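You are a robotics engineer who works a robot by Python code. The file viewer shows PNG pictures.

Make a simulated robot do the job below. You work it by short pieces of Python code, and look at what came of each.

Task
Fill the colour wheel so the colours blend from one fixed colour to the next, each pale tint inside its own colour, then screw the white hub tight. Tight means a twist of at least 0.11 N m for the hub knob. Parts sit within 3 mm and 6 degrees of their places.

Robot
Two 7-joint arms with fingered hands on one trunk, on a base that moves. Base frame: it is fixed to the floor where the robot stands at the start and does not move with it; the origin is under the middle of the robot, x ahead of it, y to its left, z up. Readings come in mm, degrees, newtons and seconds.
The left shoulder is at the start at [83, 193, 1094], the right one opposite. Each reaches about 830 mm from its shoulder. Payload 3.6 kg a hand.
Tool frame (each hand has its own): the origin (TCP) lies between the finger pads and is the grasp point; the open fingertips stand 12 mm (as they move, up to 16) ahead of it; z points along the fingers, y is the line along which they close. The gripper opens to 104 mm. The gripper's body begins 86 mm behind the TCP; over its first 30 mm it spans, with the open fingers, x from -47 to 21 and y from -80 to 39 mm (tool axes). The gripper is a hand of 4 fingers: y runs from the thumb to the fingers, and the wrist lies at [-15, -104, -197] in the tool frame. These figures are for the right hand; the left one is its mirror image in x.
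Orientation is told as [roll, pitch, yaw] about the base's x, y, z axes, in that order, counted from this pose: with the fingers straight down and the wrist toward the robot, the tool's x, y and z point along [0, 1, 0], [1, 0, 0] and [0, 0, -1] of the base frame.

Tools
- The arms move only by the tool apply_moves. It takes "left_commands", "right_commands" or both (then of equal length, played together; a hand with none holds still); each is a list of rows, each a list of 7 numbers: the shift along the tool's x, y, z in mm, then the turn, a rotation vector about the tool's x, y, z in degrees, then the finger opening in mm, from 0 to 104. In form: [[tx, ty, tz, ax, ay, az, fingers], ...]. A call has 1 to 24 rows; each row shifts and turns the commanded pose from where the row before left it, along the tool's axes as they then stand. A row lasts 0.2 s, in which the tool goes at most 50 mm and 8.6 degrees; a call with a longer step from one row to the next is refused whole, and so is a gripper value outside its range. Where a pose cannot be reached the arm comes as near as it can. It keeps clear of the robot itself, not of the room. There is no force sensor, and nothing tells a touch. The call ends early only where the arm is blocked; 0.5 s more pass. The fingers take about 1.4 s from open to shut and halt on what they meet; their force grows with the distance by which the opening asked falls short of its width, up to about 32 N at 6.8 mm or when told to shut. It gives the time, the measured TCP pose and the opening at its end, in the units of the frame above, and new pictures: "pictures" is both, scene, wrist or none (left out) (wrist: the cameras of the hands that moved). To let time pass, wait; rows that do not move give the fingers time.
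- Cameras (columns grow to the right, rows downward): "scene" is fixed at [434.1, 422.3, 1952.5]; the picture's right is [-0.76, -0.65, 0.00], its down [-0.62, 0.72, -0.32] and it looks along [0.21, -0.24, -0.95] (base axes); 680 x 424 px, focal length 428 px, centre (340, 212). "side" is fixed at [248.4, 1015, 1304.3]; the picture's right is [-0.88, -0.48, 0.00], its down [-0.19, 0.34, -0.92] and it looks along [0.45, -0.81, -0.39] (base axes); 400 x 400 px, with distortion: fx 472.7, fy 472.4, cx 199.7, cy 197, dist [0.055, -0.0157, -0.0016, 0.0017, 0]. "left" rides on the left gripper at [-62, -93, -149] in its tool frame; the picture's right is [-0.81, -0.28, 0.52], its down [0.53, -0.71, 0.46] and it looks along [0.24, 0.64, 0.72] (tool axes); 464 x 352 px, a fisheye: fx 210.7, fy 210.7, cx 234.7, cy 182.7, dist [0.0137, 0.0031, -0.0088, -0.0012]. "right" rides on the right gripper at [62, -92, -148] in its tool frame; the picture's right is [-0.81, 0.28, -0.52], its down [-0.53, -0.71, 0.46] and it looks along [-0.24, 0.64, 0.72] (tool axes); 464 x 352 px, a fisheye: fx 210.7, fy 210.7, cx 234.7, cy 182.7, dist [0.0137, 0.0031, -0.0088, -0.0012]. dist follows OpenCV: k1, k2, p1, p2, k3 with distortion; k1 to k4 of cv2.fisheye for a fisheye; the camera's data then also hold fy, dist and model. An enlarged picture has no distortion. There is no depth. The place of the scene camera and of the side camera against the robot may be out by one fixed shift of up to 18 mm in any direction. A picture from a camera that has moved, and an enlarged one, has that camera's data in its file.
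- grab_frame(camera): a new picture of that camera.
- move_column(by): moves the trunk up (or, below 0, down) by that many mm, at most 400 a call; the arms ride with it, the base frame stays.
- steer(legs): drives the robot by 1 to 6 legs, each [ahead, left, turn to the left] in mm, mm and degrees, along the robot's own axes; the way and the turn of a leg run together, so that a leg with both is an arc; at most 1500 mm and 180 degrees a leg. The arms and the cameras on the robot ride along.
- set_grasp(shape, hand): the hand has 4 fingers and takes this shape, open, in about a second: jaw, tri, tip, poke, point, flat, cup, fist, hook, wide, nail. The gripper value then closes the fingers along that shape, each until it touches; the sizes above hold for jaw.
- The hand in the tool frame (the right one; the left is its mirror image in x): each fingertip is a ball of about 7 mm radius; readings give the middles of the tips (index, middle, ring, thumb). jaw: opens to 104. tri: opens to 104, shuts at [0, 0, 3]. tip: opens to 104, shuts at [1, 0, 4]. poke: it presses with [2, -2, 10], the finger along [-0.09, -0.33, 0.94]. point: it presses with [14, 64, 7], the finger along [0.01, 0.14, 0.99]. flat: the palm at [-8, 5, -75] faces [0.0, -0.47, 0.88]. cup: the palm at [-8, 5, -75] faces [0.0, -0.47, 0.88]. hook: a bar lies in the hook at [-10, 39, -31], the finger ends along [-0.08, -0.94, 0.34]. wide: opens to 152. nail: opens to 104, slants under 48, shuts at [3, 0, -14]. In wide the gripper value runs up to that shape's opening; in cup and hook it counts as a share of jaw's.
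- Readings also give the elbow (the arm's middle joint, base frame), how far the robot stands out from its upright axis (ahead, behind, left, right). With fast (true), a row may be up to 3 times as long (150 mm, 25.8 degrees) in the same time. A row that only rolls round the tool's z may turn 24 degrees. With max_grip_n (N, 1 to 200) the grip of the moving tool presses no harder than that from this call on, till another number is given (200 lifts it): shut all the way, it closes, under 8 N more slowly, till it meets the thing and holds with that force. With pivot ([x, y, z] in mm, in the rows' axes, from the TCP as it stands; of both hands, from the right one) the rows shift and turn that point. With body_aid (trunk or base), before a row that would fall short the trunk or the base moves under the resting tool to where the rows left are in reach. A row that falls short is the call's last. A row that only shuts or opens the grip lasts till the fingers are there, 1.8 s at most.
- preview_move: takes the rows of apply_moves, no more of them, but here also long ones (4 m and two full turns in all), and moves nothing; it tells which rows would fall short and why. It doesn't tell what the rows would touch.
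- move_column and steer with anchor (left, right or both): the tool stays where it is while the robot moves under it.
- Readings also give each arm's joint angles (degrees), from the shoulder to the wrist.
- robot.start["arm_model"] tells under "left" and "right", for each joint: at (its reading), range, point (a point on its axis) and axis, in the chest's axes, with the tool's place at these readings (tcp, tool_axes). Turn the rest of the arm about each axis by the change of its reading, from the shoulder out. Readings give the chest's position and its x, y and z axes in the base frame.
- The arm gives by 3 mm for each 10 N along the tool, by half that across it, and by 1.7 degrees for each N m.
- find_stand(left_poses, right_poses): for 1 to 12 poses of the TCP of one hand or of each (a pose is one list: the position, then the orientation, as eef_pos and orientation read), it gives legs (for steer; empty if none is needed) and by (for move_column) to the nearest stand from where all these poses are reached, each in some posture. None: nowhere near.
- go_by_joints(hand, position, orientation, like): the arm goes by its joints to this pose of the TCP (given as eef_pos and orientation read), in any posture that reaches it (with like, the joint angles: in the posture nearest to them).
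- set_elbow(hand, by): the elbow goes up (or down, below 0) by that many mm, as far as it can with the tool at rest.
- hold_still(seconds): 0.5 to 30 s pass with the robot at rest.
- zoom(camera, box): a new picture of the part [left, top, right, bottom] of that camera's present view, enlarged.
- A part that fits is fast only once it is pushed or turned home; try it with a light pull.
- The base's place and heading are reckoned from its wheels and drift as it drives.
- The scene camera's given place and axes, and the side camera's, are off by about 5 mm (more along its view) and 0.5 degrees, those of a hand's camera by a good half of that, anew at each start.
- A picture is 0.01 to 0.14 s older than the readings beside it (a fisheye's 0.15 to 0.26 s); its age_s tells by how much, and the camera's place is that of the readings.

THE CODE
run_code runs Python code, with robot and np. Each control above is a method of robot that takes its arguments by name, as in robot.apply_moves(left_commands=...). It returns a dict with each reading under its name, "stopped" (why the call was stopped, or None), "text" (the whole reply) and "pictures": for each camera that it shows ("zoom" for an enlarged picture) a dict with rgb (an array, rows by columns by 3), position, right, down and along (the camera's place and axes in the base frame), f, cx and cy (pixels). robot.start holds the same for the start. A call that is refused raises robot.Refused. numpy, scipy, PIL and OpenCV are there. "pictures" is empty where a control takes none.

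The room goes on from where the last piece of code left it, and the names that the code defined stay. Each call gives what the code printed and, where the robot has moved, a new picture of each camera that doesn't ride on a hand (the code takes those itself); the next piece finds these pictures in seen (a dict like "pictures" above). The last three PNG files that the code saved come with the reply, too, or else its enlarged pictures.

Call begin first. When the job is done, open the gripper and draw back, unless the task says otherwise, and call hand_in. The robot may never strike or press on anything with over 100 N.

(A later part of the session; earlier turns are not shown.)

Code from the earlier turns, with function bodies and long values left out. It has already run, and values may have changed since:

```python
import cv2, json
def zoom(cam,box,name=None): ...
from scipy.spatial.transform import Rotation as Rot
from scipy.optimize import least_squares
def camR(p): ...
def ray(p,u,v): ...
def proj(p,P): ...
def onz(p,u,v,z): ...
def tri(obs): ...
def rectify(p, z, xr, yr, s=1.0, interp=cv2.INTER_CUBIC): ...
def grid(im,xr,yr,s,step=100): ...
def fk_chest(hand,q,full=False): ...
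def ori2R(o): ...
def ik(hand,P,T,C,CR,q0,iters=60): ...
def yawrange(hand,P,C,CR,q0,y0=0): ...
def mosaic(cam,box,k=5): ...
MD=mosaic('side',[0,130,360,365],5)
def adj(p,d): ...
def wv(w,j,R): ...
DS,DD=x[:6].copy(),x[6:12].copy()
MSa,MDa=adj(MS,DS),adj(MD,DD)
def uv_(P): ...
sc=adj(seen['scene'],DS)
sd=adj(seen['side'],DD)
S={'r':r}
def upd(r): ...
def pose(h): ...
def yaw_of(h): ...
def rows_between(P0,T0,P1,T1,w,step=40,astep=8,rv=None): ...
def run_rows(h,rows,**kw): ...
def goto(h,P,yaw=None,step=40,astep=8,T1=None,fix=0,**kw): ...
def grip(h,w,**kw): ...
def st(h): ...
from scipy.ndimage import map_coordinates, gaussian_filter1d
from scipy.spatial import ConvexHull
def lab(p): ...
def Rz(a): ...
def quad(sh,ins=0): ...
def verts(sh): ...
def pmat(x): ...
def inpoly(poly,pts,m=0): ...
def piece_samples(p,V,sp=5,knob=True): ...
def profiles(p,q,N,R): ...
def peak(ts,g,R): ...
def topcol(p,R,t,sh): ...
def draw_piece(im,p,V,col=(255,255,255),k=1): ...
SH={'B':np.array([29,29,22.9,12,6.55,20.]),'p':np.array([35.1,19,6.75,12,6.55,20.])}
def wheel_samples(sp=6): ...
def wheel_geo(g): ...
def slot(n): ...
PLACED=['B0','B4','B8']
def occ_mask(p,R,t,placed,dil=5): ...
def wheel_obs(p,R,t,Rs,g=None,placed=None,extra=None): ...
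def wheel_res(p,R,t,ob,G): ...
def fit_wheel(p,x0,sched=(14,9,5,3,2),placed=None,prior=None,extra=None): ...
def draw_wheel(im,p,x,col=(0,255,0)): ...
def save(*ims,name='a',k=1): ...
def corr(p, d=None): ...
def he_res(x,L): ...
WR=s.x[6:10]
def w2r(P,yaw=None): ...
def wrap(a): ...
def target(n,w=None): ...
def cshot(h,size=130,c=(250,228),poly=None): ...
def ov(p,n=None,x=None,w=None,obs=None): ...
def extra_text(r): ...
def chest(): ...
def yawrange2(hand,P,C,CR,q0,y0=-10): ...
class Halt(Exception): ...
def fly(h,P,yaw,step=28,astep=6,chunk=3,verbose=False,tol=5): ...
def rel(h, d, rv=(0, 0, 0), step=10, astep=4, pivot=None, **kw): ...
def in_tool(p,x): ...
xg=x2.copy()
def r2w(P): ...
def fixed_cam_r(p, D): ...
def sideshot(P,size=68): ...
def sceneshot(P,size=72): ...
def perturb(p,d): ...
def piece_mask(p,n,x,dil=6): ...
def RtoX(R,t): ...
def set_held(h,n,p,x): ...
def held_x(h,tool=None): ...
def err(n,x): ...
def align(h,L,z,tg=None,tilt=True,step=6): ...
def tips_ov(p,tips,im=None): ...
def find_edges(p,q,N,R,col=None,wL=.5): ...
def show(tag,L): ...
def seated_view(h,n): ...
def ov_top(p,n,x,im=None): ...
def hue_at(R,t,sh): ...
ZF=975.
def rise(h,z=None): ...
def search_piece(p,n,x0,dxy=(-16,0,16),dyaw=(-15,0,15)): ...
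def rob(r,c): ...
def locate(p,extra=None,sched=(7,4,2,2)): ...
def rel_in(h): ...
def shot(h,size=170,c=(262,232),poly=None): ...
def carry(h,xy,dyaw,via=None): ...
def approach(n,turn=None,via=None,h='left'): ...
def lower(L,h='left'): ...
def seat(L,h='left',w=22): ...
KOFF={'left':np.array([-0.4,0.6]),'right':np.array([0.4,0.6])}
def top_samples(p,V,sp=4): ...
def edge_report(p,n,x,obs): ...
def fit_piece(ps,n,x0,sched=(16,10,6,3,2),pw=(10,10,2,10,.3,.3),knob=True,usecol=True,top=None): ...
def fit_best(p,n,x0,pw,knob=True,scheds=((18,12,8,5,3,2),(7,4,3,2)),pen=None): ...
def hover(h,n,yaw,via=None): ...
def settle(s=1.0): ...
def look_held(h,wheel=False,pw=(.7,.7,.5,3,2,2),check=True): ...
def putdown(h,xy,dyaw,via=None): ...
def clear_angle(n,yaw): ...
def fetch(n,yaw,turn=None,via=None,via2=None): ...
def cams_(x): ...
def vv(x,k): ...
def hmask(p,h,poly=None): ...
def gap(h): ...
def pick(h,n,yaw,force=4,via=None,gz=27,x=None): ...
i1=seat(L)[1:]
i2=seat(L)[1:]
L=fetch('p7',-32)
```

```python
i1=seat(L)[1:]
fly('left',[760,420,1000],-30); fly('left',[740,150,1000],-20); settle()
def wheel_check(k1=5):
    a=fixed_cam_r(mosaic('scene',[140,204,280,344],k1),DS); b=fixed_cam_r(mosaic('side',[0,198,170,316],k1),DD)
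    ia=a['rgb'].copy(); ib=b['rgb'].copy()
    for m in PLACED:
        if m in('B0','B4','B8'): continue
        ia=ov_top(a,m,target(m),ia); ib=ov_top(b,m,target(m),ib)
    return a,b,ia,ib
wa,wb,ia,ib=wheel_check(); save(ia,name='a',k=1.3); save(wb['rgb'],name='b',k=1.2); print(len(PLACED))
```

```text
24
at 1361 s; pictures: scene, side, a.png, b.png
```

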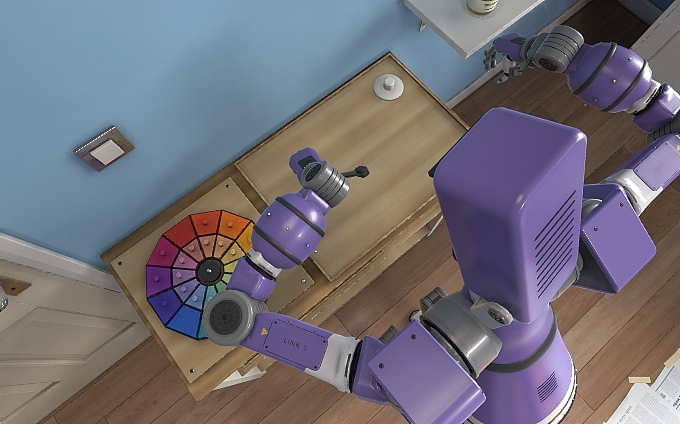

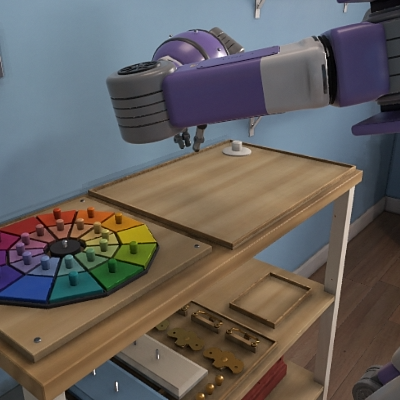

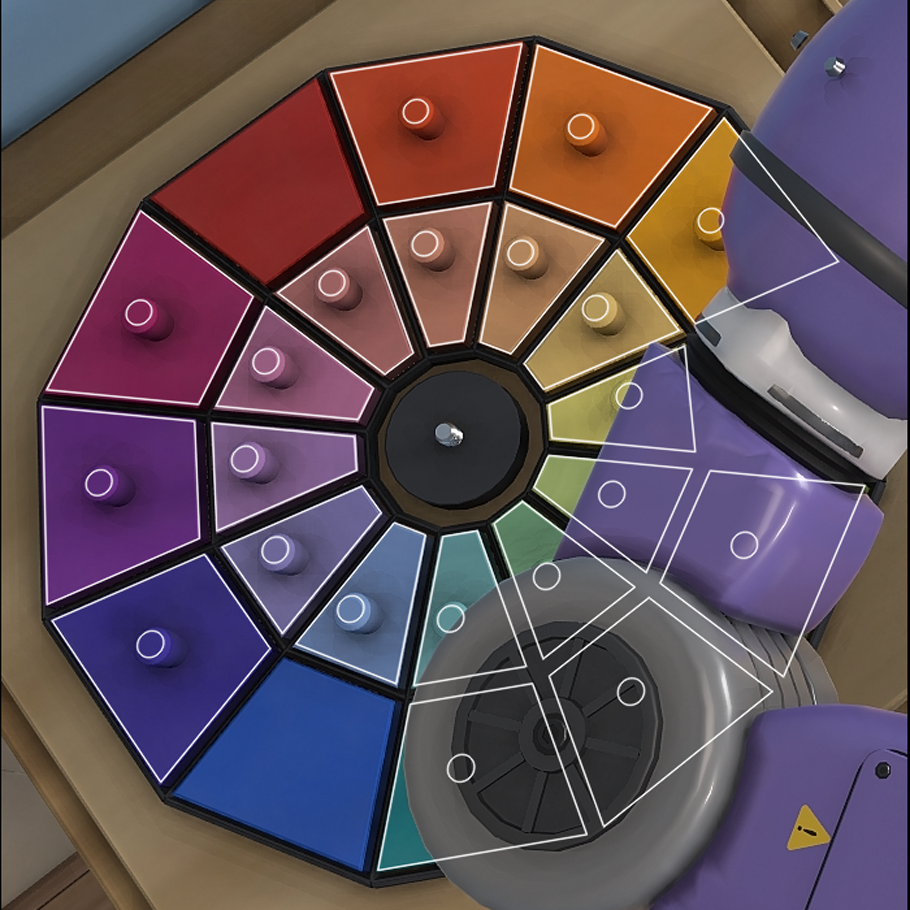

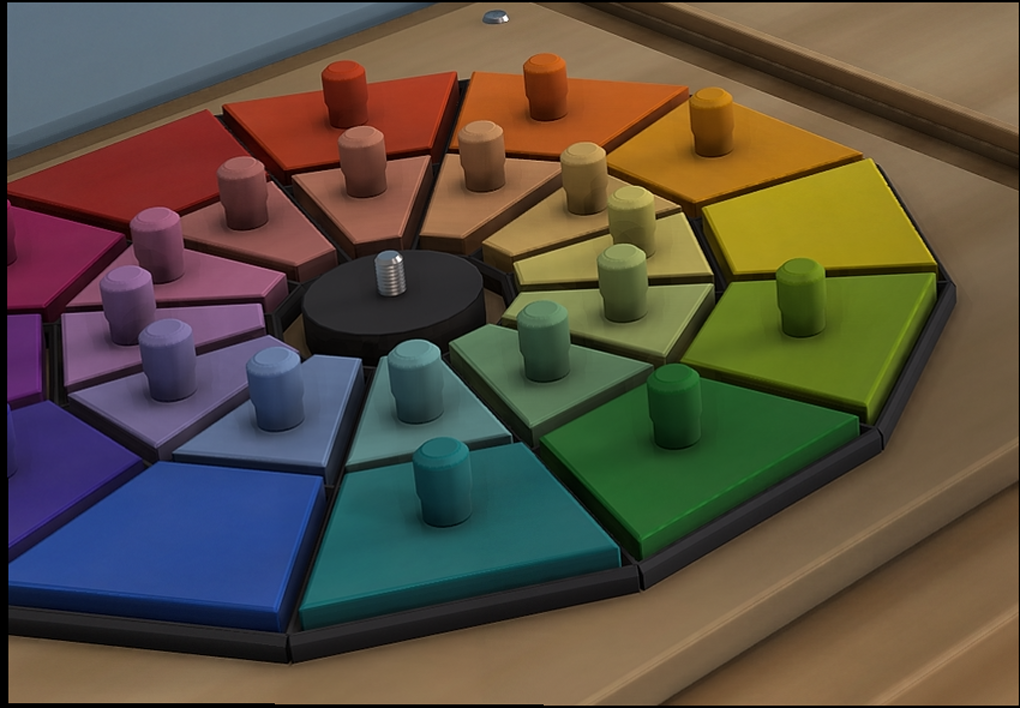

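```python
NH=72; AN=np.linspace(0,2*np.pi,NH,endpoint=False)
HG=np.array([44,4,13,30.])  # disc radius, thickness, knob radius, total height
def hub_verts(g=None):
    g=HG if g is None else g; ring=lambda r,z: np.c_[r*np.cos(AN),r*np.sin(AN),np.full(NH,z)]
    return np.vstack([ring(g[0],.2),ring(g[0],g[1]-.3),ring(g[2],g[1]+1),ring(g[2],g[3]-2),ring(g[2]-2,g[3])])
def hub_obs(p,V,R_,knob=True):
    uv=proj(p,V); hb=ConvexHull(uv[:2*NH]).vertices; hk=ConvexHull(uv[2*NH:]).vertices+2*NH; out=[]
    for hh,isk in((hb,0),(hk,1)):
        if isk and not knob: continue
        for i,j in zip(hh,np.roll(hh,-1)):
            d=uv[j]-uv[i]; Ln=np.linalg.norm(d)
            if Ln<.5 or (isk and i<3*NH and j<3*NH): continue
            k=max(1,int(Ln/4))
            for s in(np.arange(k)+.5)/k: out.append((i,j,s,d[1]/Ln,-d[0]/Ln,isk))
    o=np.array(out); I=o[:,0].astype(int); J=o[:,1].astype(int); s=o[:,2:3]; N=o[:,3:5]; isk=o[:,5]>0; q=uv[I]*(1-s)+uv[J]*s
    keep=isk|~inpoly(uv[hk],q,4); I,J,s,N,q,isk=I[keep],J[keep],s[keep],N[keep],q[keep],isk[keep]
    ts,pr,ok=profiles(p,q,N,R_); d=gaussian_filter1d(pr,1.5,axis=1,order=1)*2; g=np.sqrt((.5*d[...,0])**2+d[...,1]**2+d[...,2]**2)
    R0_=V[NH:2*NH]; c=R0_.mean(0); u=proj(p,c+(R0_-c)*.8).round().astype(int); H,W=p['rgb'].shape[:2]; u=u[(u[:,0]>=0)&(u[:,0]<W)&(u[:,1]>=0)&(u[:,1]<H)]
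    if p.get('mask') is not None: u=u[~p['mask'][u[:,1],u[:,0]]]
    col=np.median(lab(p)[u[:,1],u[:,0]],0)
    like=np.exp(-((pr[...,1]-col[1])**2+(pr[...,2]-col[2])**2)/7**2)*np.clip((pr[...,0]/col[0]-.35)/.2,0,1)
    li=(np.roll(like,5,1)+np.roll(like,7,1))/2; lo=(np.roll(like,-5,1)+np.roll(like,-7,1))/2
    t,b=peak(ts,np.sqrt(g)*(0.01+li)*(1.15-lo),R_); t2,b2=peak(ts,np.where(np.abs(ts-t[:,None])<1.6,g,0),R_*5)
    ok&=(b>.12)&(b2>.5); return I[ok],J[ok],s[ok],N[ok],(q+N*t2[:,None])[ok]
def hub_data(ps,obs,V):
    e=[]
    for p,(I,J,s_,N,E) in zip(ps,obs):
        uv=proj(p,V); e.append(((uv[I]*(1-s_)+uv[J]*s_-E)*N).sum(1))
    return np.concatenate(e)
xh=np.r_[814.5,-237.6,878,HG]
for R_ in(10,6,4,3,2):
    obs=[hub_obs(p,hub_verts(xh[3:])+xh[:3],R_) for p in(MSa,MDa)]
    s=least_squares(lambda x: np.r_[rob(hub_data((MSa,MDa),obs,hub_verts(x[3:])+x[:3]),max(.6,R_/3)),(x[2]-878)/.3],xh); xh=s.x
print(xh,np.median(np.abs(s.fun)),len(s.fun))
def draw_hub(im,p,V):
    uv=proj(p,V)
    for hh in(ConvexHull(uv[:2*NH]).vertices,ConvexHull(uv[2*NH:]).vertices+2*NH): cv2.polylines(im,[(uv[hh]*16).round().astype(np.int32)],True,(255,0,0),1,cv2.LINE_AA,4)
    return im
a=draw_hub(MD['rgb'].copy(),MDa,hub_verts(xh[3:])+xh[:3])[30:150,1090:1280]
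zs=sideshot(WR[:3]+[0,0,15],50); im=zs['rgb'].copy()
for r_,z in((26,13),(4,13),(4,26)):
    cv2.polylines(im,[(proj(zs,np.c_[r_*np.cos(AN),r_*np.sin(AN),np.full(NH,z)]+WR[:3])*16).round().astype(np.int32)],True,(255,0,0),1,cv2.LINE_AA,4)
save(cv2.resize(a,None,fx=3,fy=3,interpolation=cv2.INTER_CUBIC),zs['rgb'],im)
```

```text
[ 814.5  -237.21  878.78   43.59    3.44   14.48   31.15] 0.43067897364383995 237
at 1361 s; pictures: a.png
```

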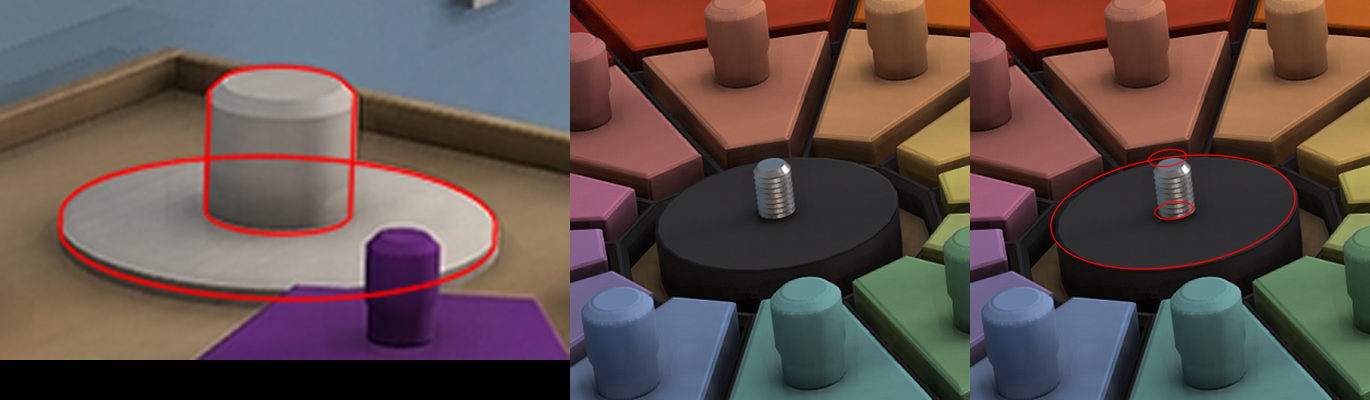

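```python
fly('left',[760,420,1000],-20); fly('left',[770,540,1020],-10)
HG=np.array([44,4,14.5,32.]); HUB=np.r_[w2r([814.5,-237.2,878])[:2],866.4]
def hmat(x): return Rot.from_rotvec([x[3],x[4],0],degrees=True).as_matrix(),np.array(x[:3],float)
def fit_hub(ps,x0,pw,sched=(18,12,8,5,3,2),knob=True):
    if isinstance(ps,dict): ps=[ps]
    V0=hub_verts(); x=np.r_[x0,0,0][:5].astype(float); xs=x.copy(); pw=np.array(pw,float)
    VV=lambda x:(V0@hmat(x)[0].T+hmat(x)[1])
    for R_ in sched:
        obs=[hub_obs(p,VV(x),R_,knob) for p in ps]
        x=least_squares(lambda x: np.r_[rob(hub_data(ps,obs,VV(x)),max(.6,R_/2.5)),(x-xs)/pw*max(.7,R_/4)],x,max_nfev=30).x
    e=np.abs(hub_data(ps,obs,VV(x))); return x,obs,(len(e),round(float(np.median(e)),2),round(float((e<.8).mean()),2))
def ovh(p,x,obs=None):
    R,t=hmat(x); im=draw_hub(p['rgb'].copy(),p,hub_verts()@R.T+t)
    if obs is not None:
        for e in obs[4]: cv2.circle(im,(int(e[0]*16),int(e[1]*16)),14,(0,255,255),-1,cv2.LINE_AA,4)
    return im
WPOLY=[(0,145),(75,150),(130,128),(185,118),(205,130),(232,155),(248,185),(250,206),(238,214),(236,232),(260,240),(264,258),(250,272),(215,280),(185,256),(168,244),(134,283),(119,303),(109,352),(0,352)]
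grip('right',48); fly('right',[680,-240,1000],-40); fly('right',[*(HUB[:2]+[-25,-25]),960],-45); settle(); pA=cshot('right',150,(275,215),WPOLY)
fly('right',[*HUB[:2],925],-45,step=15); settle(); st('right'); pB=cshot('right',150,(262,228),WPOLY)
for p in(pA,pB): x,obs,q=fit_hub(p,HUB,(10,10,1,.02,.02)); print(x,q); p['xh']=x
xg=np.r_[pA['xh'][:3],pB['xh'][:3],HG]
for R_ in(5,3,2,2):
    oA=hub_obs(pA,hub_verts(xg[6:])+xg[:3],R_); oB=hub_obs(pB,hub_verts(xg[6:])+xg[3:6],R_)
    xg=least_squares(lambda x: np.r_[rob(hub_data([pA],[oA],hub_verts(x[6:])+x[:3]),.6),rob(hub_data([pB],[oB],hub_verts(x[6:])+x[3:6]),.6),(x[[2,5]]-866.2)/.6,(x[6]-44)/.2,(x[7]-4)/.5],xg).x
print(xg); HG0=HG.copy(); HG=xg[6:].copy()
save(ovh(pA,np.r_[xg[:3],0,0],oA),ovh(pB,np.r_[xg[3:6],0,0],oB))
```

```text
right [608.9, -300.3, 1015.3] [1.1, -1.4, -38.8] w 43.0 q [132.1, 87.9, -113.1, 119.2, -125.8, 68.1, -112.3] el [236.3, -320.1, 1229.8] ch [269.3, 187.1, 1233.2] t 1368.4
Traceback (most recent call last):
  File "code69", line 19, in <module>
    grip('right',48); fly('right',[680,-240,1000],-40); fly('right',[*(HUB[:2]+[-25,-25]),960],-45); settle(); pA=cshot('right',150,(275,215),WPOLY)
                      ~~~^^^^^^^^^^^^^^^^^^^^^^^^^^^^^
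  File "code22", line 13, in fly
    if r['stopped'] or e>tol or ea>3 or ex: st(h); raise Halt(f'fly off by {e:.1f} mm {ea:.1f} deg {ex} {r["stopped"]}')
                                                   ^^^^^^^^^^^^^^^^^^^^^^^^^^^^^^^^^^^^^^^^^^^^^^^^^^^^^^^^^^^^^^^^^^^^^
Halt: fly off by 16.8 mm 4.2 deg [] None
at 1368 s; pictures: scene, side
```

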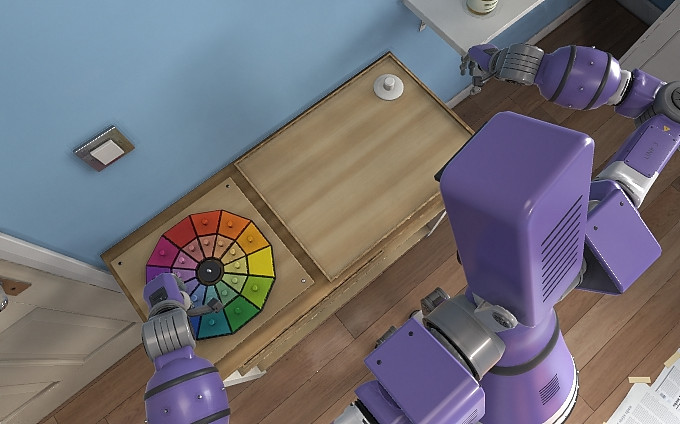

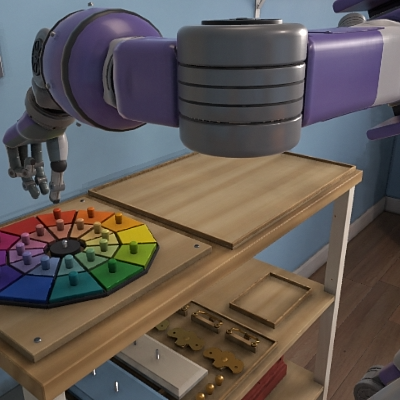

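```python
print(S['r']['right_fingertips'])
z1=zoom('scene',[400,0,560,100]); 
rel('right',[-35,12,0],step=10); settle(); st('right')
z2=zoom('scene',[400,0,560,100]); 
s0=robot.start['pictures']['scene']['rgb'][0:70,395:555]; s1=robot.grab_frame(camera='scene')['pictures']['scene']['rgb'][0:70,395:555]
save(z1['rgb'],z2['rgb'],k=.8); save(s0,s1,name='b',k=3.5)
print('corner',w2r(tri([(sc,466,54),(sd,302,87)])[0]))
```

```text
[[8.2, 29.8, 4.3], [-13.8, 19.3, 3.3], [-24.9, -6.5, -56.7], [-1.1, -31.9, 2.7]]
right [589.9, -285.2, 1016.0] [0.0, 0.1, -35.1] w 49.1 q [132.1, 92.2, -111.1, 124.4, -124.1, 70.1, -116.8] el [217.2, -320.1, 1220.5] ch [273.3, 185.6, 1233.0] t 1370.8
corner [ 645.08 -326.59 1057.64]
at 1371 s; pictures: scene, side, a.png, b.png
```

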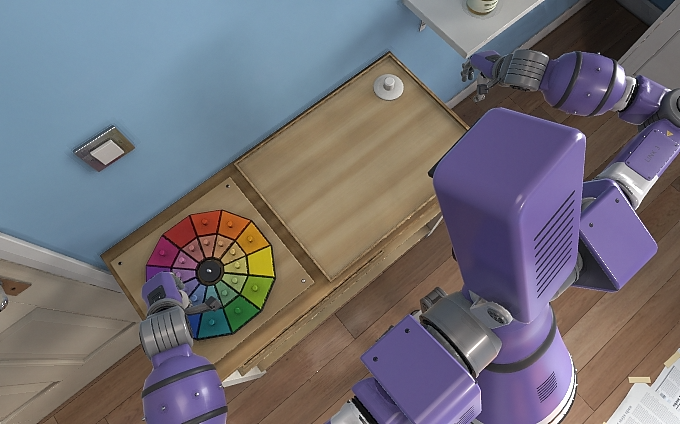

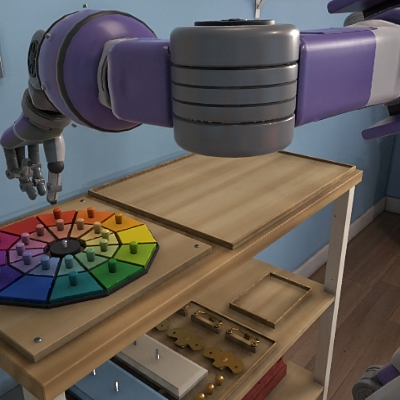

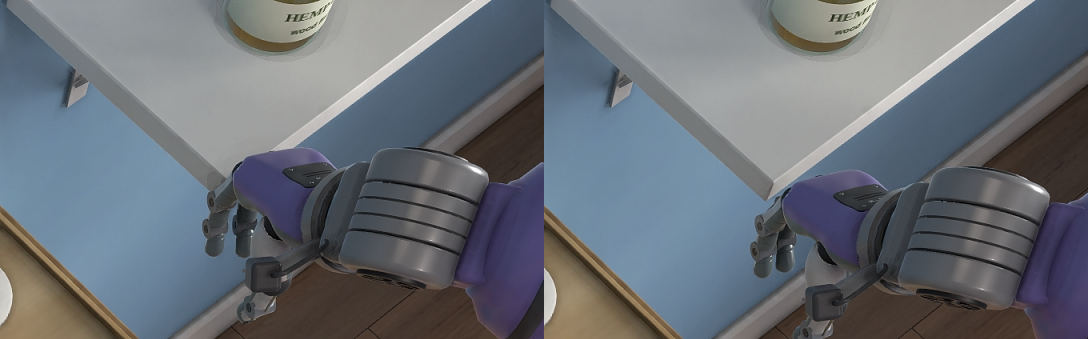

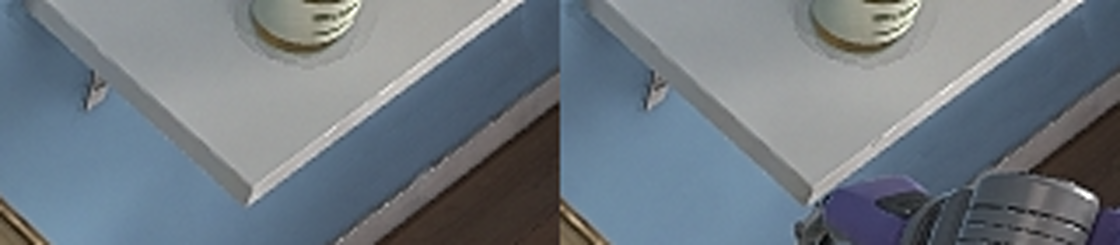

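```python
print(S['r']['right_fingertips'],S['r']['robot x, y, heading'])
fly('right',[580,-230,1005],-35); fly('right',[630,-150,985],-35); fly('right',[750,-200,965],-40); settle(); pA=cshot('right',150,(262,200),WPOLY)
fly('right',[*HUB[:2],940],-40,step=15); fly('right',[*HUB[:2],925],-40,step=15); settle(); st('right'); pB=cshot('right',150,(262,228),WPOLY)
for p in(pA,pB): x,obs,q=fit_hub(p,HUB,(10,10,1,.02,.02)); print(x,q); p['xh']=x
xg=np.r_[pA['xh'][:3],pB['xh'][:3],HG]
for R_ in(5,3,2,2):
    oA=hub_obs(pA,hub_verts(xg[6:])+xg[:3],R_); oB=hub_obs(pB,hub_verts(xg[6:])+xg[3:6],R_)
    xg=least_squares(lambda x: np.r_[rob(hub_data([pA],[oA],hub_verts(x[6:])+x[:3]),.6),rob(hub_data([pB],[oB],hub_verts(x[6:])+x[3:6]),.6),(x[[2,5]]-866.2)/.6,(x[6]-44)/.2,(x[7]-4)/.5],xg).x
print(xg); HG0=HG.copy(); HG=xg[6:].copy()
save(ovh(pA,np.r_[xg[:3],0,0],oA),ovh(pB,np.r_[xg[3:6],0,0],oB))
```

```text
[[9.5, 31.3, 3.9], [-9.2, 31.4, 3.3], [-24.9, -6.5, -56.7], [-1.1, -31.9, 2.7]] [236.8, 191.0, -10.5]
right [800.9, -244.5, 924.9] [0.3, -0.1, -40.0] w 49.1 q [115.8, 46.9, -114.5, 79.3, -123.0, 54.9, -100.1] el [448.4, -256.3, 1225.2] ch [273.2, 185.5, 1232.6] t 1380.4
[ 803.18 -244.59  864.42    0.      0.  ] (69, 0.53, 0.68)
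[ 804.08 -244.18  863.05    0.      0.  ] (113, 0.5, 0.77)
[ 802.78 -243.85  866.01  803.64 -243.25  866.21   43.9     2.62   14.48   30.04]
at 1380 s; pictures: scene, side, a.png
```

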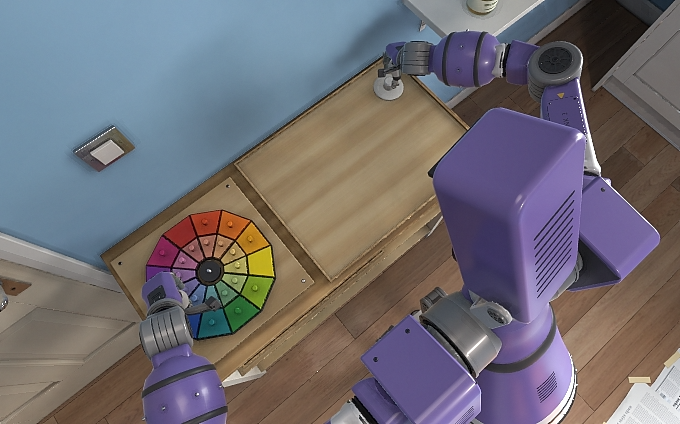

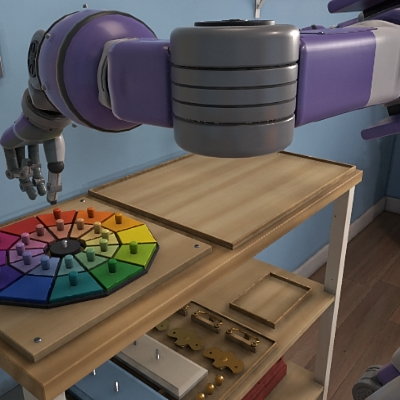

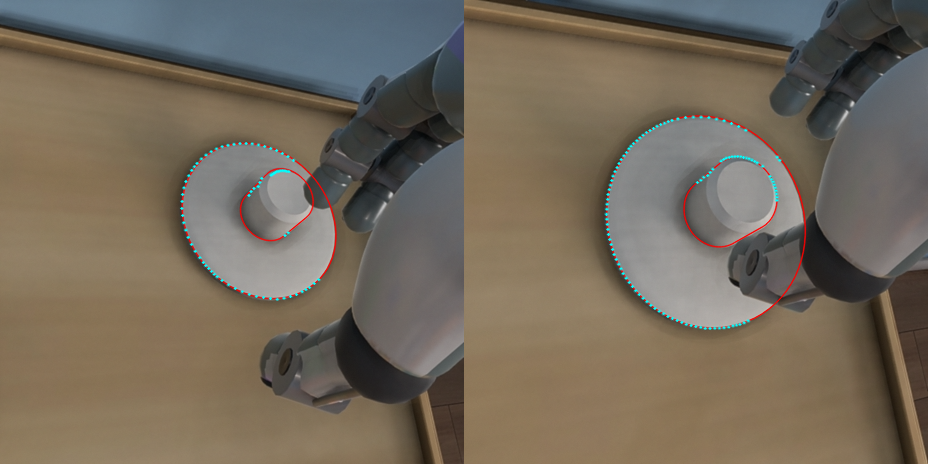

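```python
HG=np.array([43.9,2.8,14.5,30.2]); GZ=22.
HPOLY2=[(0,145),(75,152),(130,134),(182,125),(200,136),(229,160),(248,190),(251,209),(240,218),(238,232),(257,236),(260,250),(247,262),(215,270),(185,250),(168,240),(134,283),(119,303),(109,352),(0,352)]
HH={}
def hub_in_tool(p,x):
    P,T=p['tool']; R,t=hmat(x); return T.T@(t+R@[0,0,GZ-4]-P)
def hub_pred(h,tool):
    P,T=tool; tr,ax=HH[h]; a=T@ax; rv=np.cross([0,0,1.],a); return np.r_[P+T@tr,np.degrees(rv[:2])]
def hub_set(h,p,x):
    P,T=p['tool']; R,t=hmat(x); HH[h]=(T.T@(t-P),T.T@R[:,2])
def hub_look(h,pw=(1.5,1.5,1,2,2)):
    p=cshot(h,150,(258,232),HPOLY2); x,obs,q=fit_hub(p,hub_pred(h,p['tool']),pw); hub_set(h,p,x)
    S['H']=dict(p=p,x=x,obs=obs[0],q=q,it=hub_in_tool(p,x)); return S['H']
def hub_pick(h,x,p,force=5):
    P,T=p['tool']; goal=x[:3]+[0,0,GZ]-T[:,:2]@KOFF[h]
    rel(h,[goal[0]-P[0],goal[1]-P[1],-5]); rel(h,[0,0,goal[2]-P[2]+5],step=8); settle(.6)
    p1=cshot(h,150,(258,232),WPOLY); x1,o,q=fit_hub(p1,x,(5,5,1,.02,.02),(10,6,3,2)); it=hub_in_tool(p1,x1); print('around',it,q)
    dv=np.r_[it[:2]-KOFF[h],it[2]-4]
    if np.linalg.norm(dv)>5: raise Halt('hub not as expected')
    T=p1['tool'][1]; hub_set(h,p1,x1)
    if np.linalg.norm(dv)>.8: rel(h,T@dv); HH[h]=(HH[h][0]-dv,HH[h][1])
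    grip(h,0,max_grip_n=force); settle(.8); print('gap',gap(h),S['r'][h+'_fingertips'])
    if gap(h)<33: raise Halt('no knob')
    rel(h,[0,0,9],step=3); rel(h,[0,0,20],step=7); settle(.8)
    H=hub_look(h); print('held',H['x'],H['q'],H['it'],gap(h)); return H
x,obs,q=fit_hub(pB,np.r_[xg[3:6]],(10,10,1,.02,.02)); H=hub_pick('right',x,pB); save(ovh(H['p'],H['x'],H['obs']))
```

```text
around [-0.3   0.48  5.63] (80, 0.37, 0.91)
gap 37.55 [[9.1, 16.5, 3.9], [-8.8, 15.0, 3.9], [-25.3, -6.0, -62.6], [0.4, -21.8, 3.2]]
held [ 801.66 -242.25  894.57   -2.11   -0.06] (98, 0.17, 0.98) [ 1.37 -1.87  3.69] 37.55
at 1388 s; pictures: scene, side, a.png
```

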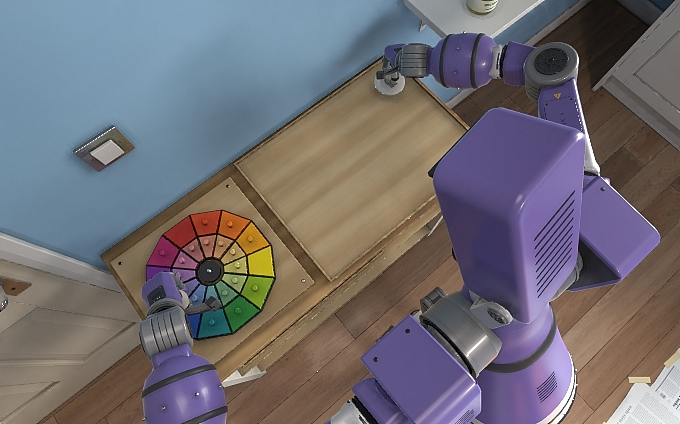

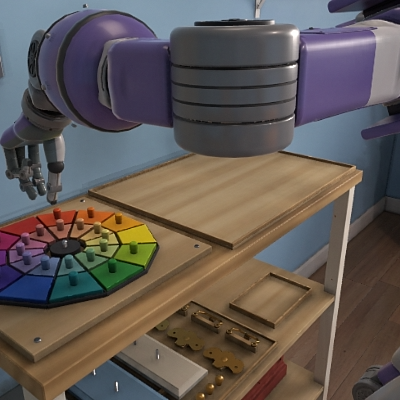

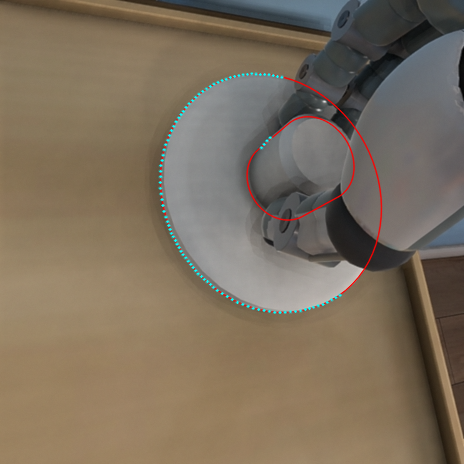

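```python
def hub_align(h,H,goal,tilt=True,step=6):
    R,t=hmat(H['x']); rv=-np.r_[H['x'][3:5],0] if tilt else np.zeros(3)
    rel(h,np.array(goal,float)-t,rv,step=step,astep=3,pivot=pose(h)[0]+(t-H['p']['tool'][0])); settle()
h='right'; fly(h,[780,-170,960],-35); fly(h,[750,110,960],-20); fly(h,[750,110,915],-20,step=15); settle(); H=hub_look(h); print(H['x'],H['q'],H['it'])
hub_align(h,H,np.r_[H['x'][:2],872]); H=hub_look(h); print(H['x'],H['q'])
HUB=np.r_[H['x'][:2],866.4]; hub_align(h,H,HUB,step=3); grip(h,48); settle(.5); rel(h,[0,0,40],step=8); rise(h); goto(h,pose(h)[0],-20,astep=3)
fly(h,[640,-150,1000],-20); fly(h,[530,-280,1020],-20); st(h)
h='left'; grip(h,48); fly(h,[760,400,990],-10); fly(h,[*HUB[:2],975],0); fly(h,[*HUB[:2],925],0,step=18); settle(); pB=cshot(h,150,(262,228),WPOLY)
x,obs,q=fit_hub(pB,HUB,(10,10,1,.02,.02)); print(x,q); a=ovh(pB,x,obs[0])
assert q[2]>.7 and np.linalg.norm(x[:3]-HUB)<5
H=hub_pick(h,x,pB); save(a,ovh(H['p'],H['x'],H['obs']),k=.8)
```

```text
[748.09 111.13 894.34  -2.75   0.1 ] (98, 0.18, 0.9) [ 1.42 -1.66  3.53]
[747.36 112.69 871.44   0.23   0.27] (99, 0.18, 0.88)
right [530.5, -280.1, 1019.6] [0.2, -0.1, -20.2] w 47.5 q [138.8, 108.3, -114.0, 130.4, -116.5, 65.6, -143.1] el [140.4, -295.5, 1185.5] ch [270.3, 186.7, 1237.3] t 1412.5
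[747.07 109.7  867.18   0.01  -0.01] (139, 0.45, 0.81)
around [-0.86  0.29  4.5 ] (94, 0.41, 0.83)
gap 39.2 [[-7.3, 19.4, 4.8], [8.6, 18.6, 4.2], [25.3, -5.7, -62.0], [-0.3, -20.2, 3.0]]
held [746.95 110.79 896.68   2.05  -0.61] (104, 0.16, 1.0) [-1.04 -0.5   4.17] 38.7
at 1429 s; pictures: scene, side, a.png
```

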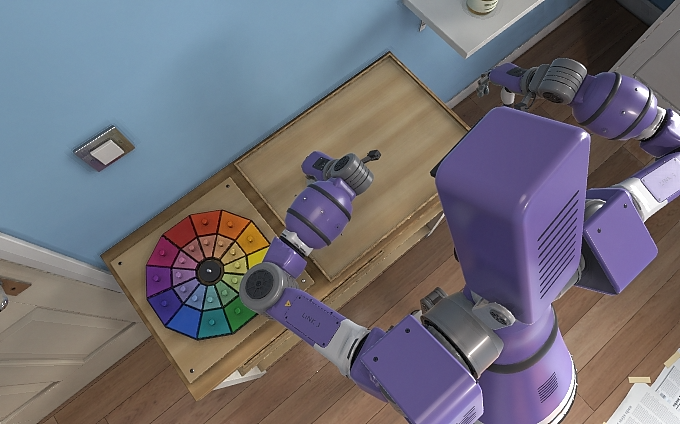

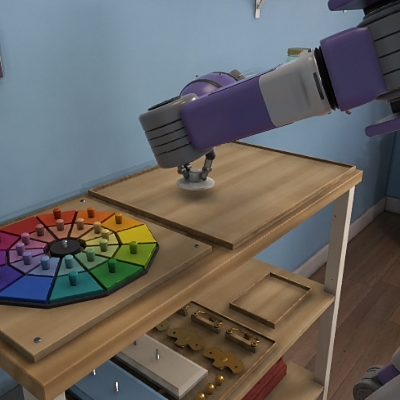

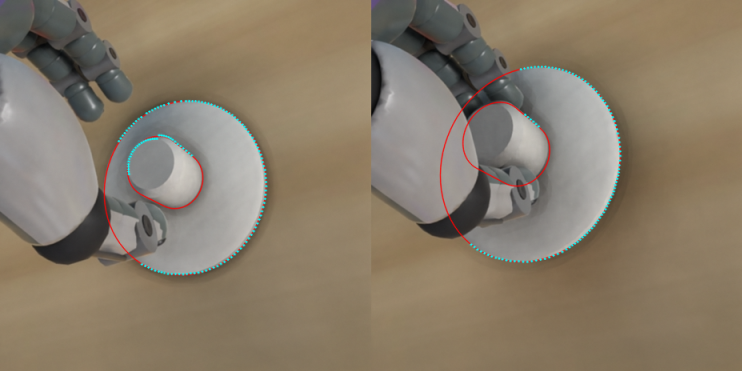

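```python
def locate2(p,extra=None):
    lab(p); d=np.zeros(6); sg=np.array([1,1,.7,.1,.1,.1]); H_,W_=p['rgb'].shape[:2]
    km=np.zeros((H_,W_),np.uint8); pts=[];tgs=[];outs=[]
    for m in PLACED:
        R,t=pmat(target(m)); sh=SH[m[0]]; V=verts(sh)@R.T+t
        if ((V-p['position'])@p['along']).min()<30: continue
        if m not in('B0','B4','B8'): cv2.fillConvexPoly(km,cv2.convexHull(proj(p,V[12:]).clip(-3000,3000).round().astype(np.int32)),1)
        qd=np.c_[quad(sh,.35),np.full(4,11.55)]@R.T+t
        for i in range(4):
            a,b=qd[i],qd[(i+1)%4]; L_=np.linalg.norm(b-a); tg=(b-a)/L_; out=np.cross(tg,[0,0,1])
            if out@(a-t)<0: out=-out
            for s in np.arange(4,L_-3,4):
                X=a+tg*s; v=p['position']-X
                if out@v/np.linalg.norm(v)<-.08: pts.append(X); tgs.append(tg); outs.append(out)
    km=cv2.dilate(km,np.ones((9,9),np.uint8))>0
    if extra is not None: km|=extra
    pts,tgs,outs=map(np.array,(pts,tgs,outs))
    for R_ in(7,5,4):
        pp=perturb(p,d); q=proj(pp,pts); dd=proj(pp,pts+tgs)-q; N=np.c_[dd[:,1],-dd[:,0]]; N/=np.linalg.norm(N,axis=1)[:,None]; N*=np.sign(((proj(pp,pts+outs)-q)*N).sum(1))[:,None]
        ok=(q[:,0]>1)&(q[:,0]<W_-2)&(q[:,1]>1)&(q[:,1]<H_-2); ok[ok]=~km[q[ok,1].astype(int),q[ok,0].astype(int)]
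        X,q,N=pts[ok],q[ok],N[ok]; ts,pr,ok=profiles(pp,q,N,R_); g=-gaussian_filter1d(pr[...,0]+.5*np.hypot(pr[...,1],pr[...,2]),1.5,axis=1,order=1)*2
        t_,b=peak(ts,g,R_); ok&=b>2; X,N,E=X[ok],N[ok],(q+N*t_[:,None])[ok]
        f=lambda d:((proj(perturb(p,d),X)-E)*N).sum(1)
        d=least_squares(lambda d: np.r_[rob(f(d),2.)*.25,d/sg],d).x
    return d,(len(X),round(float(np.median(np.abs(f(d)))),2))
def hub_mask(p,x,dil=5):
    R,t=hmat(x); m=np.zeros(p['rgb'].shape[:2],np.uint8); cv2.fillConvexPoly(m,cv2.convexHull(proj(p,hub_verts()@R.T+t).round().astype(np.int32)),1)
    return cv2.dilate(m,np.ones((2*dil+1,)*2,np.uint8))>0
def hub_wheel(h='left'):
    H=hub_look(h); pw_=cshot(h,210,(266,226),HPOLY2); d,qw=locate2(pw_,hub_mask(pw_,H['x'])); p=perturb(H['p'],d)
    H.update(p=p,x=hub_pred(h,p['tool']),d=d,qw=qw); print('hub err',H['x']-np.r_[WR[:3],0,0],H['q'],qw,'d',d[:3],'tool',H['it']); return H
h='left'; rise(h); fly(h,[*WR[:2],ZF],50); fly(h,[*WR[:2],WR[2]+48+GZ],50,step=14); settle(); st(h)
H=hub_wheel(); zs=sideshot(WR[:3]+[0,0,35],68); save(ovh(H['p'],H['x'],H['obs']),zs['rgb'],ovh(zs,H['x']))
```

```text
left [808.6, 470.7, 943.9] [-0.1, 0.0, 50.0] w 24.8 q [82.9, 62.1, -68.8, 103.8, 39.5, -94.5, 98.9] el [522.8, 602.5, 1156.7] ch [271.0, 185.1, 1237.5] t 1437.3
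hub err [-0.71 -3.47 48.06  2.    1.06] (104, 0.15, 0.97) (289, 0.57) d [-0.72 -1.75 -1.46] tool [-1.19 -0.61  4.05]
at 1437 s; pictures: scene, side, a.png
```

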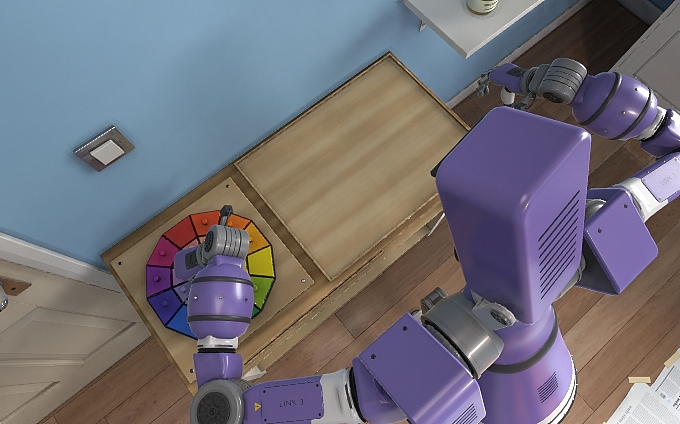

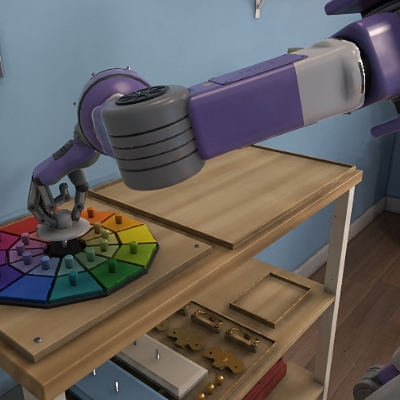

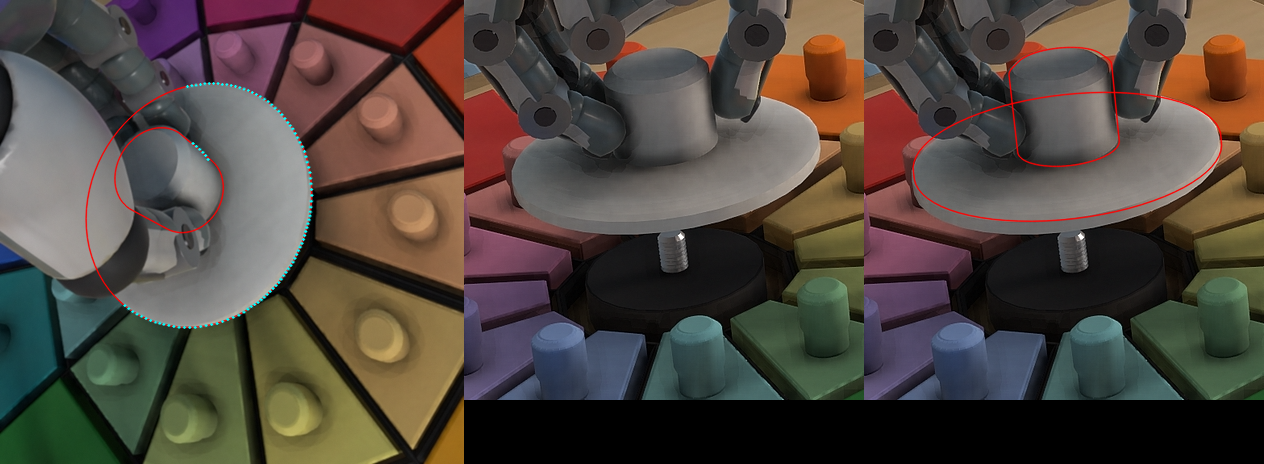

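```python
def side_mask(zs,x):
    # fingers hide the far rim and the knob's flanks: keep the near rim, the ends and the knob top
    return None
pH=H['p']; x=H['x'].copy(); xg=np.r_[x,44,4,14.5,31]
VV=lambda x: hub_verts(x[5:])@hmat(x)[0].T+hmat(x)[1]
for R_ in(14,9,6,4,3,2):
    obs=[hub_obs(p,VV(xg),R_) for p in(pH,zs)]
    xg=least_squares(lambda x: np.r_[rob(hub_data((pH,zs),obs,VV(x)),max(.6,R_/2.5)),(x[5]-44)/.2,(x[6]-4)/.3,(x[7]-14.5)/.5,(x[8]-31)/1],xg).x
e=np.abs(hub_data((pH,zs),obs,VV(xg))); print(xg-np.r_[WR[:3],np.zeros(6)],len(e),np.median(e),(e<.8).mean())
HG=xg[5:].copy()
save(ovh(pH,xg[:5],obs[0]),ovh(zs,xg[:5],obs[1]),k=1.2)
```

```text
[-0.6  -2.85 45.64 -0.11  1.07 44.13  4.18 14.65 32.63] 281 0.19120618816207874 0.900355871886121
at 1437 s; pictures: a.png
```

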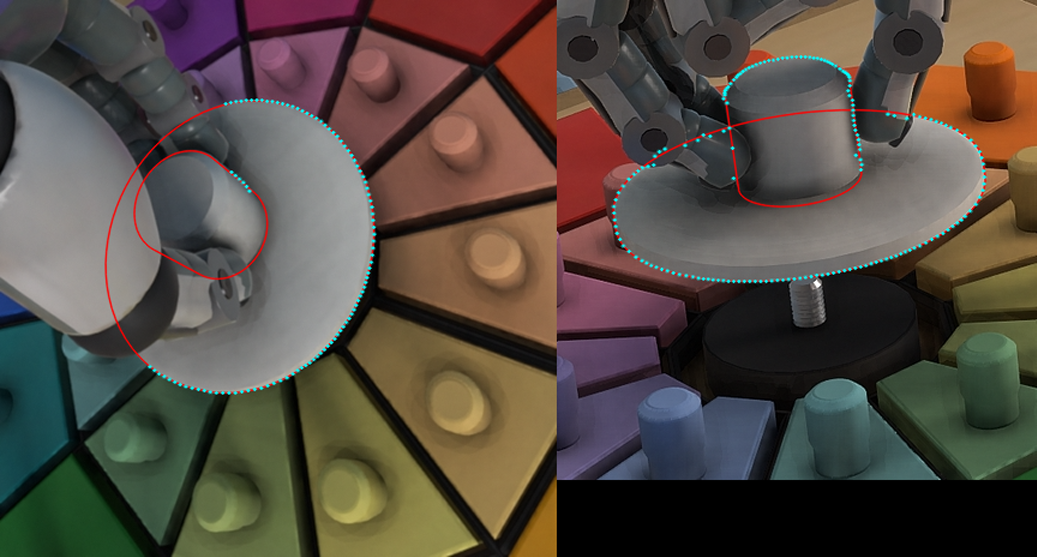

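```python
HG=np.array([44.1,4.1,14.6,32.4]); hub_set('left',pH,xg[:5])
def hub_both(h='left',poly=None,x0=None,quiet=False):
    poly=HPOLY2 if poly is None else poly
    p=cshot(h,150,(258,232),poly); pw_=cshot(h,210,(266,226),poly); xp=hub_pred(h,p['tool']) if x0 is None else x0
    d,qw=locate2(pw_,hub_mask(pw_,xp,8)); p=perturb(p,d); xp=hub_pred(h,p['tool']) if x0 is None else x0
    zs=sideshot(WR[:3]+[0,0,30],68)
    x,obs,q=fit_hub([p,zs],xp,(3,3,3,3,3),(12,8,5,3,2)); hub_set(h,p,x)
    H=dict(p=p,zs=zs,x=x,obs=obs,q=q,it=hub_in_tool(p,x),e=x-np.r_[WR[:3],0,0]); S['H']=H
    if not quiet: print('hub',H['e'],q,'tool',H['it'],'tcp',p['tool'][0]-WR[:3],'gap',round(gap(h),1))
    return H
def showH(H,name='a',k=.9): save(ovh(H['p'],H['x'],H['obs'][0]),ovh(H['zs'],H['x'],H['obs'][1]),name=name,k=k)
H=hub_both()
for z in(33,28,27.5,27.5):
    hub_align('left',H,WR[:3]+[0,0,z],step=5); H=hub_both()
    assert H['q'][2]>.65
    if z<30 and np.hypot(*H['e'][:2])<.45 and np.hypot(*H['e'][3:])<1: break
showH(H)
```

```text
hub [-0.56 -2.9  45.7  -0.23  0.93] (278, 0.27, 0.89) tool [-0.45  0.39  6.36] tcp [-0.88 -2.84 70.06] gap 38.7
hub [ 0.1  -0.24 33.29  0.1   0.52] (277, 0.32, 0.82) tool [-0.61 -0.11  5.07] tcp [-0.17  0.19 56.36] gap 38.7
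hub [-0.34  0.36 27.64  0.09 -0.16] (279, 0.18, 0.88) tool [-0.48  0.21  5.94] tcp [-1.    0.45 51.57] gap 38.7
hub [ 0.23 -0.36 27.53  0.1  -0.09] (275, 0.24, 0.85) tool [-0.58  0.01  5.33] tcp [-0.35 -0.05 50.85] gap 38.7
at 1442 s; pictures: scene, side, a.png
```

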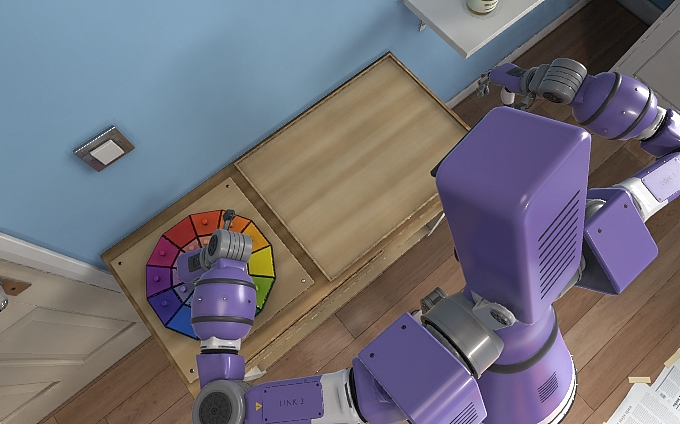

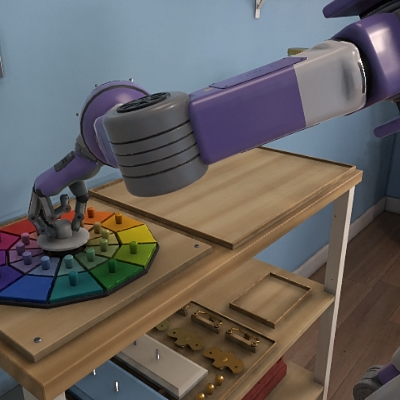

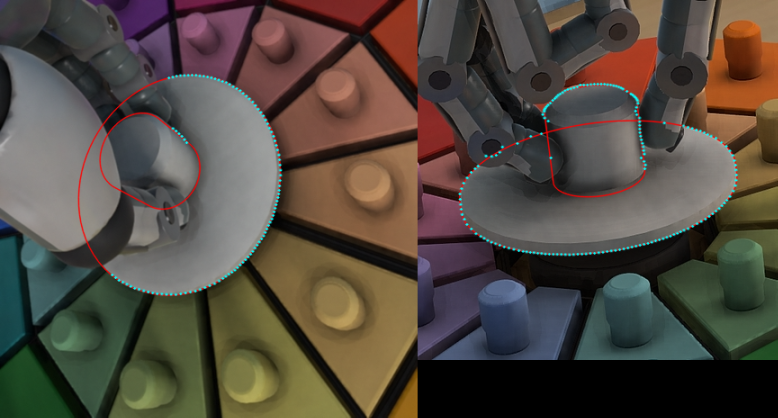

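```python
zprev=H['e'][2]
for i in range(7):
    c=-H['e'][:2]*.5 if i==0 else np.zeros(2)
    rel('left',[*c,-2],step=2); settle(.8); H=hub_both()
    if zprev-H['e'][2]<1.0 or np.hypot(*H['e'][3:])>2.5: break
    zprev=H['e'][2]
showH(H)
```

```text
hub [ 0.17 -0.15 26.04  0.09 -0.09] (278, 0.26, 0.79) tool [-0.57 -0.19  4.96] tcp [-0.28  0.32 49.  ] gap 38.7
hub [ 0.29 -0.35 23.8   0.1  -0.13] (276, 0.2, 0.86) tool [-0.49  0.21  5.84] tcp [-0.38 -0.26 47.63] gap 38.7
hub [ 0.35 -0.49 22.17  0.01  0.02] (272, 0.26, 0.83) tool [-0.38  0.44  6.58] tcp [-0.35 -0.61 46.73] gap 38.7
hub [ 0.27 -0.31 20.14  0.06  0.04] (276, 0.21, 0.8) tool [-0.5   0.12  5.72] tcp [-0.29 -0.12 43.85] gap 38.7
hub [ 0.23 -0.25 18.02  0.12  0.16] (276, 0.29, 0.69) tool [-0.54 -0.16  5.07] tcp [-0.12  0.16 41.09] gap 38.7
hub [-0.18 -0.75 16.01 -0.23 -0.05] (269, 0.32, 0.75) tool [-0.5  -0.89  5.02] tcp [-0.1   0.31 39.03] gap 39.2
hub [-0.12 -0.79 15.99 -0.22 -0.11] (271, 0.24, 0.79) tool [-0.33 -0.9   4.95] tcp [ 0.07  0.16 38.96] gap 39.4
at 1451 s; pictures: scene, side, a.png
```

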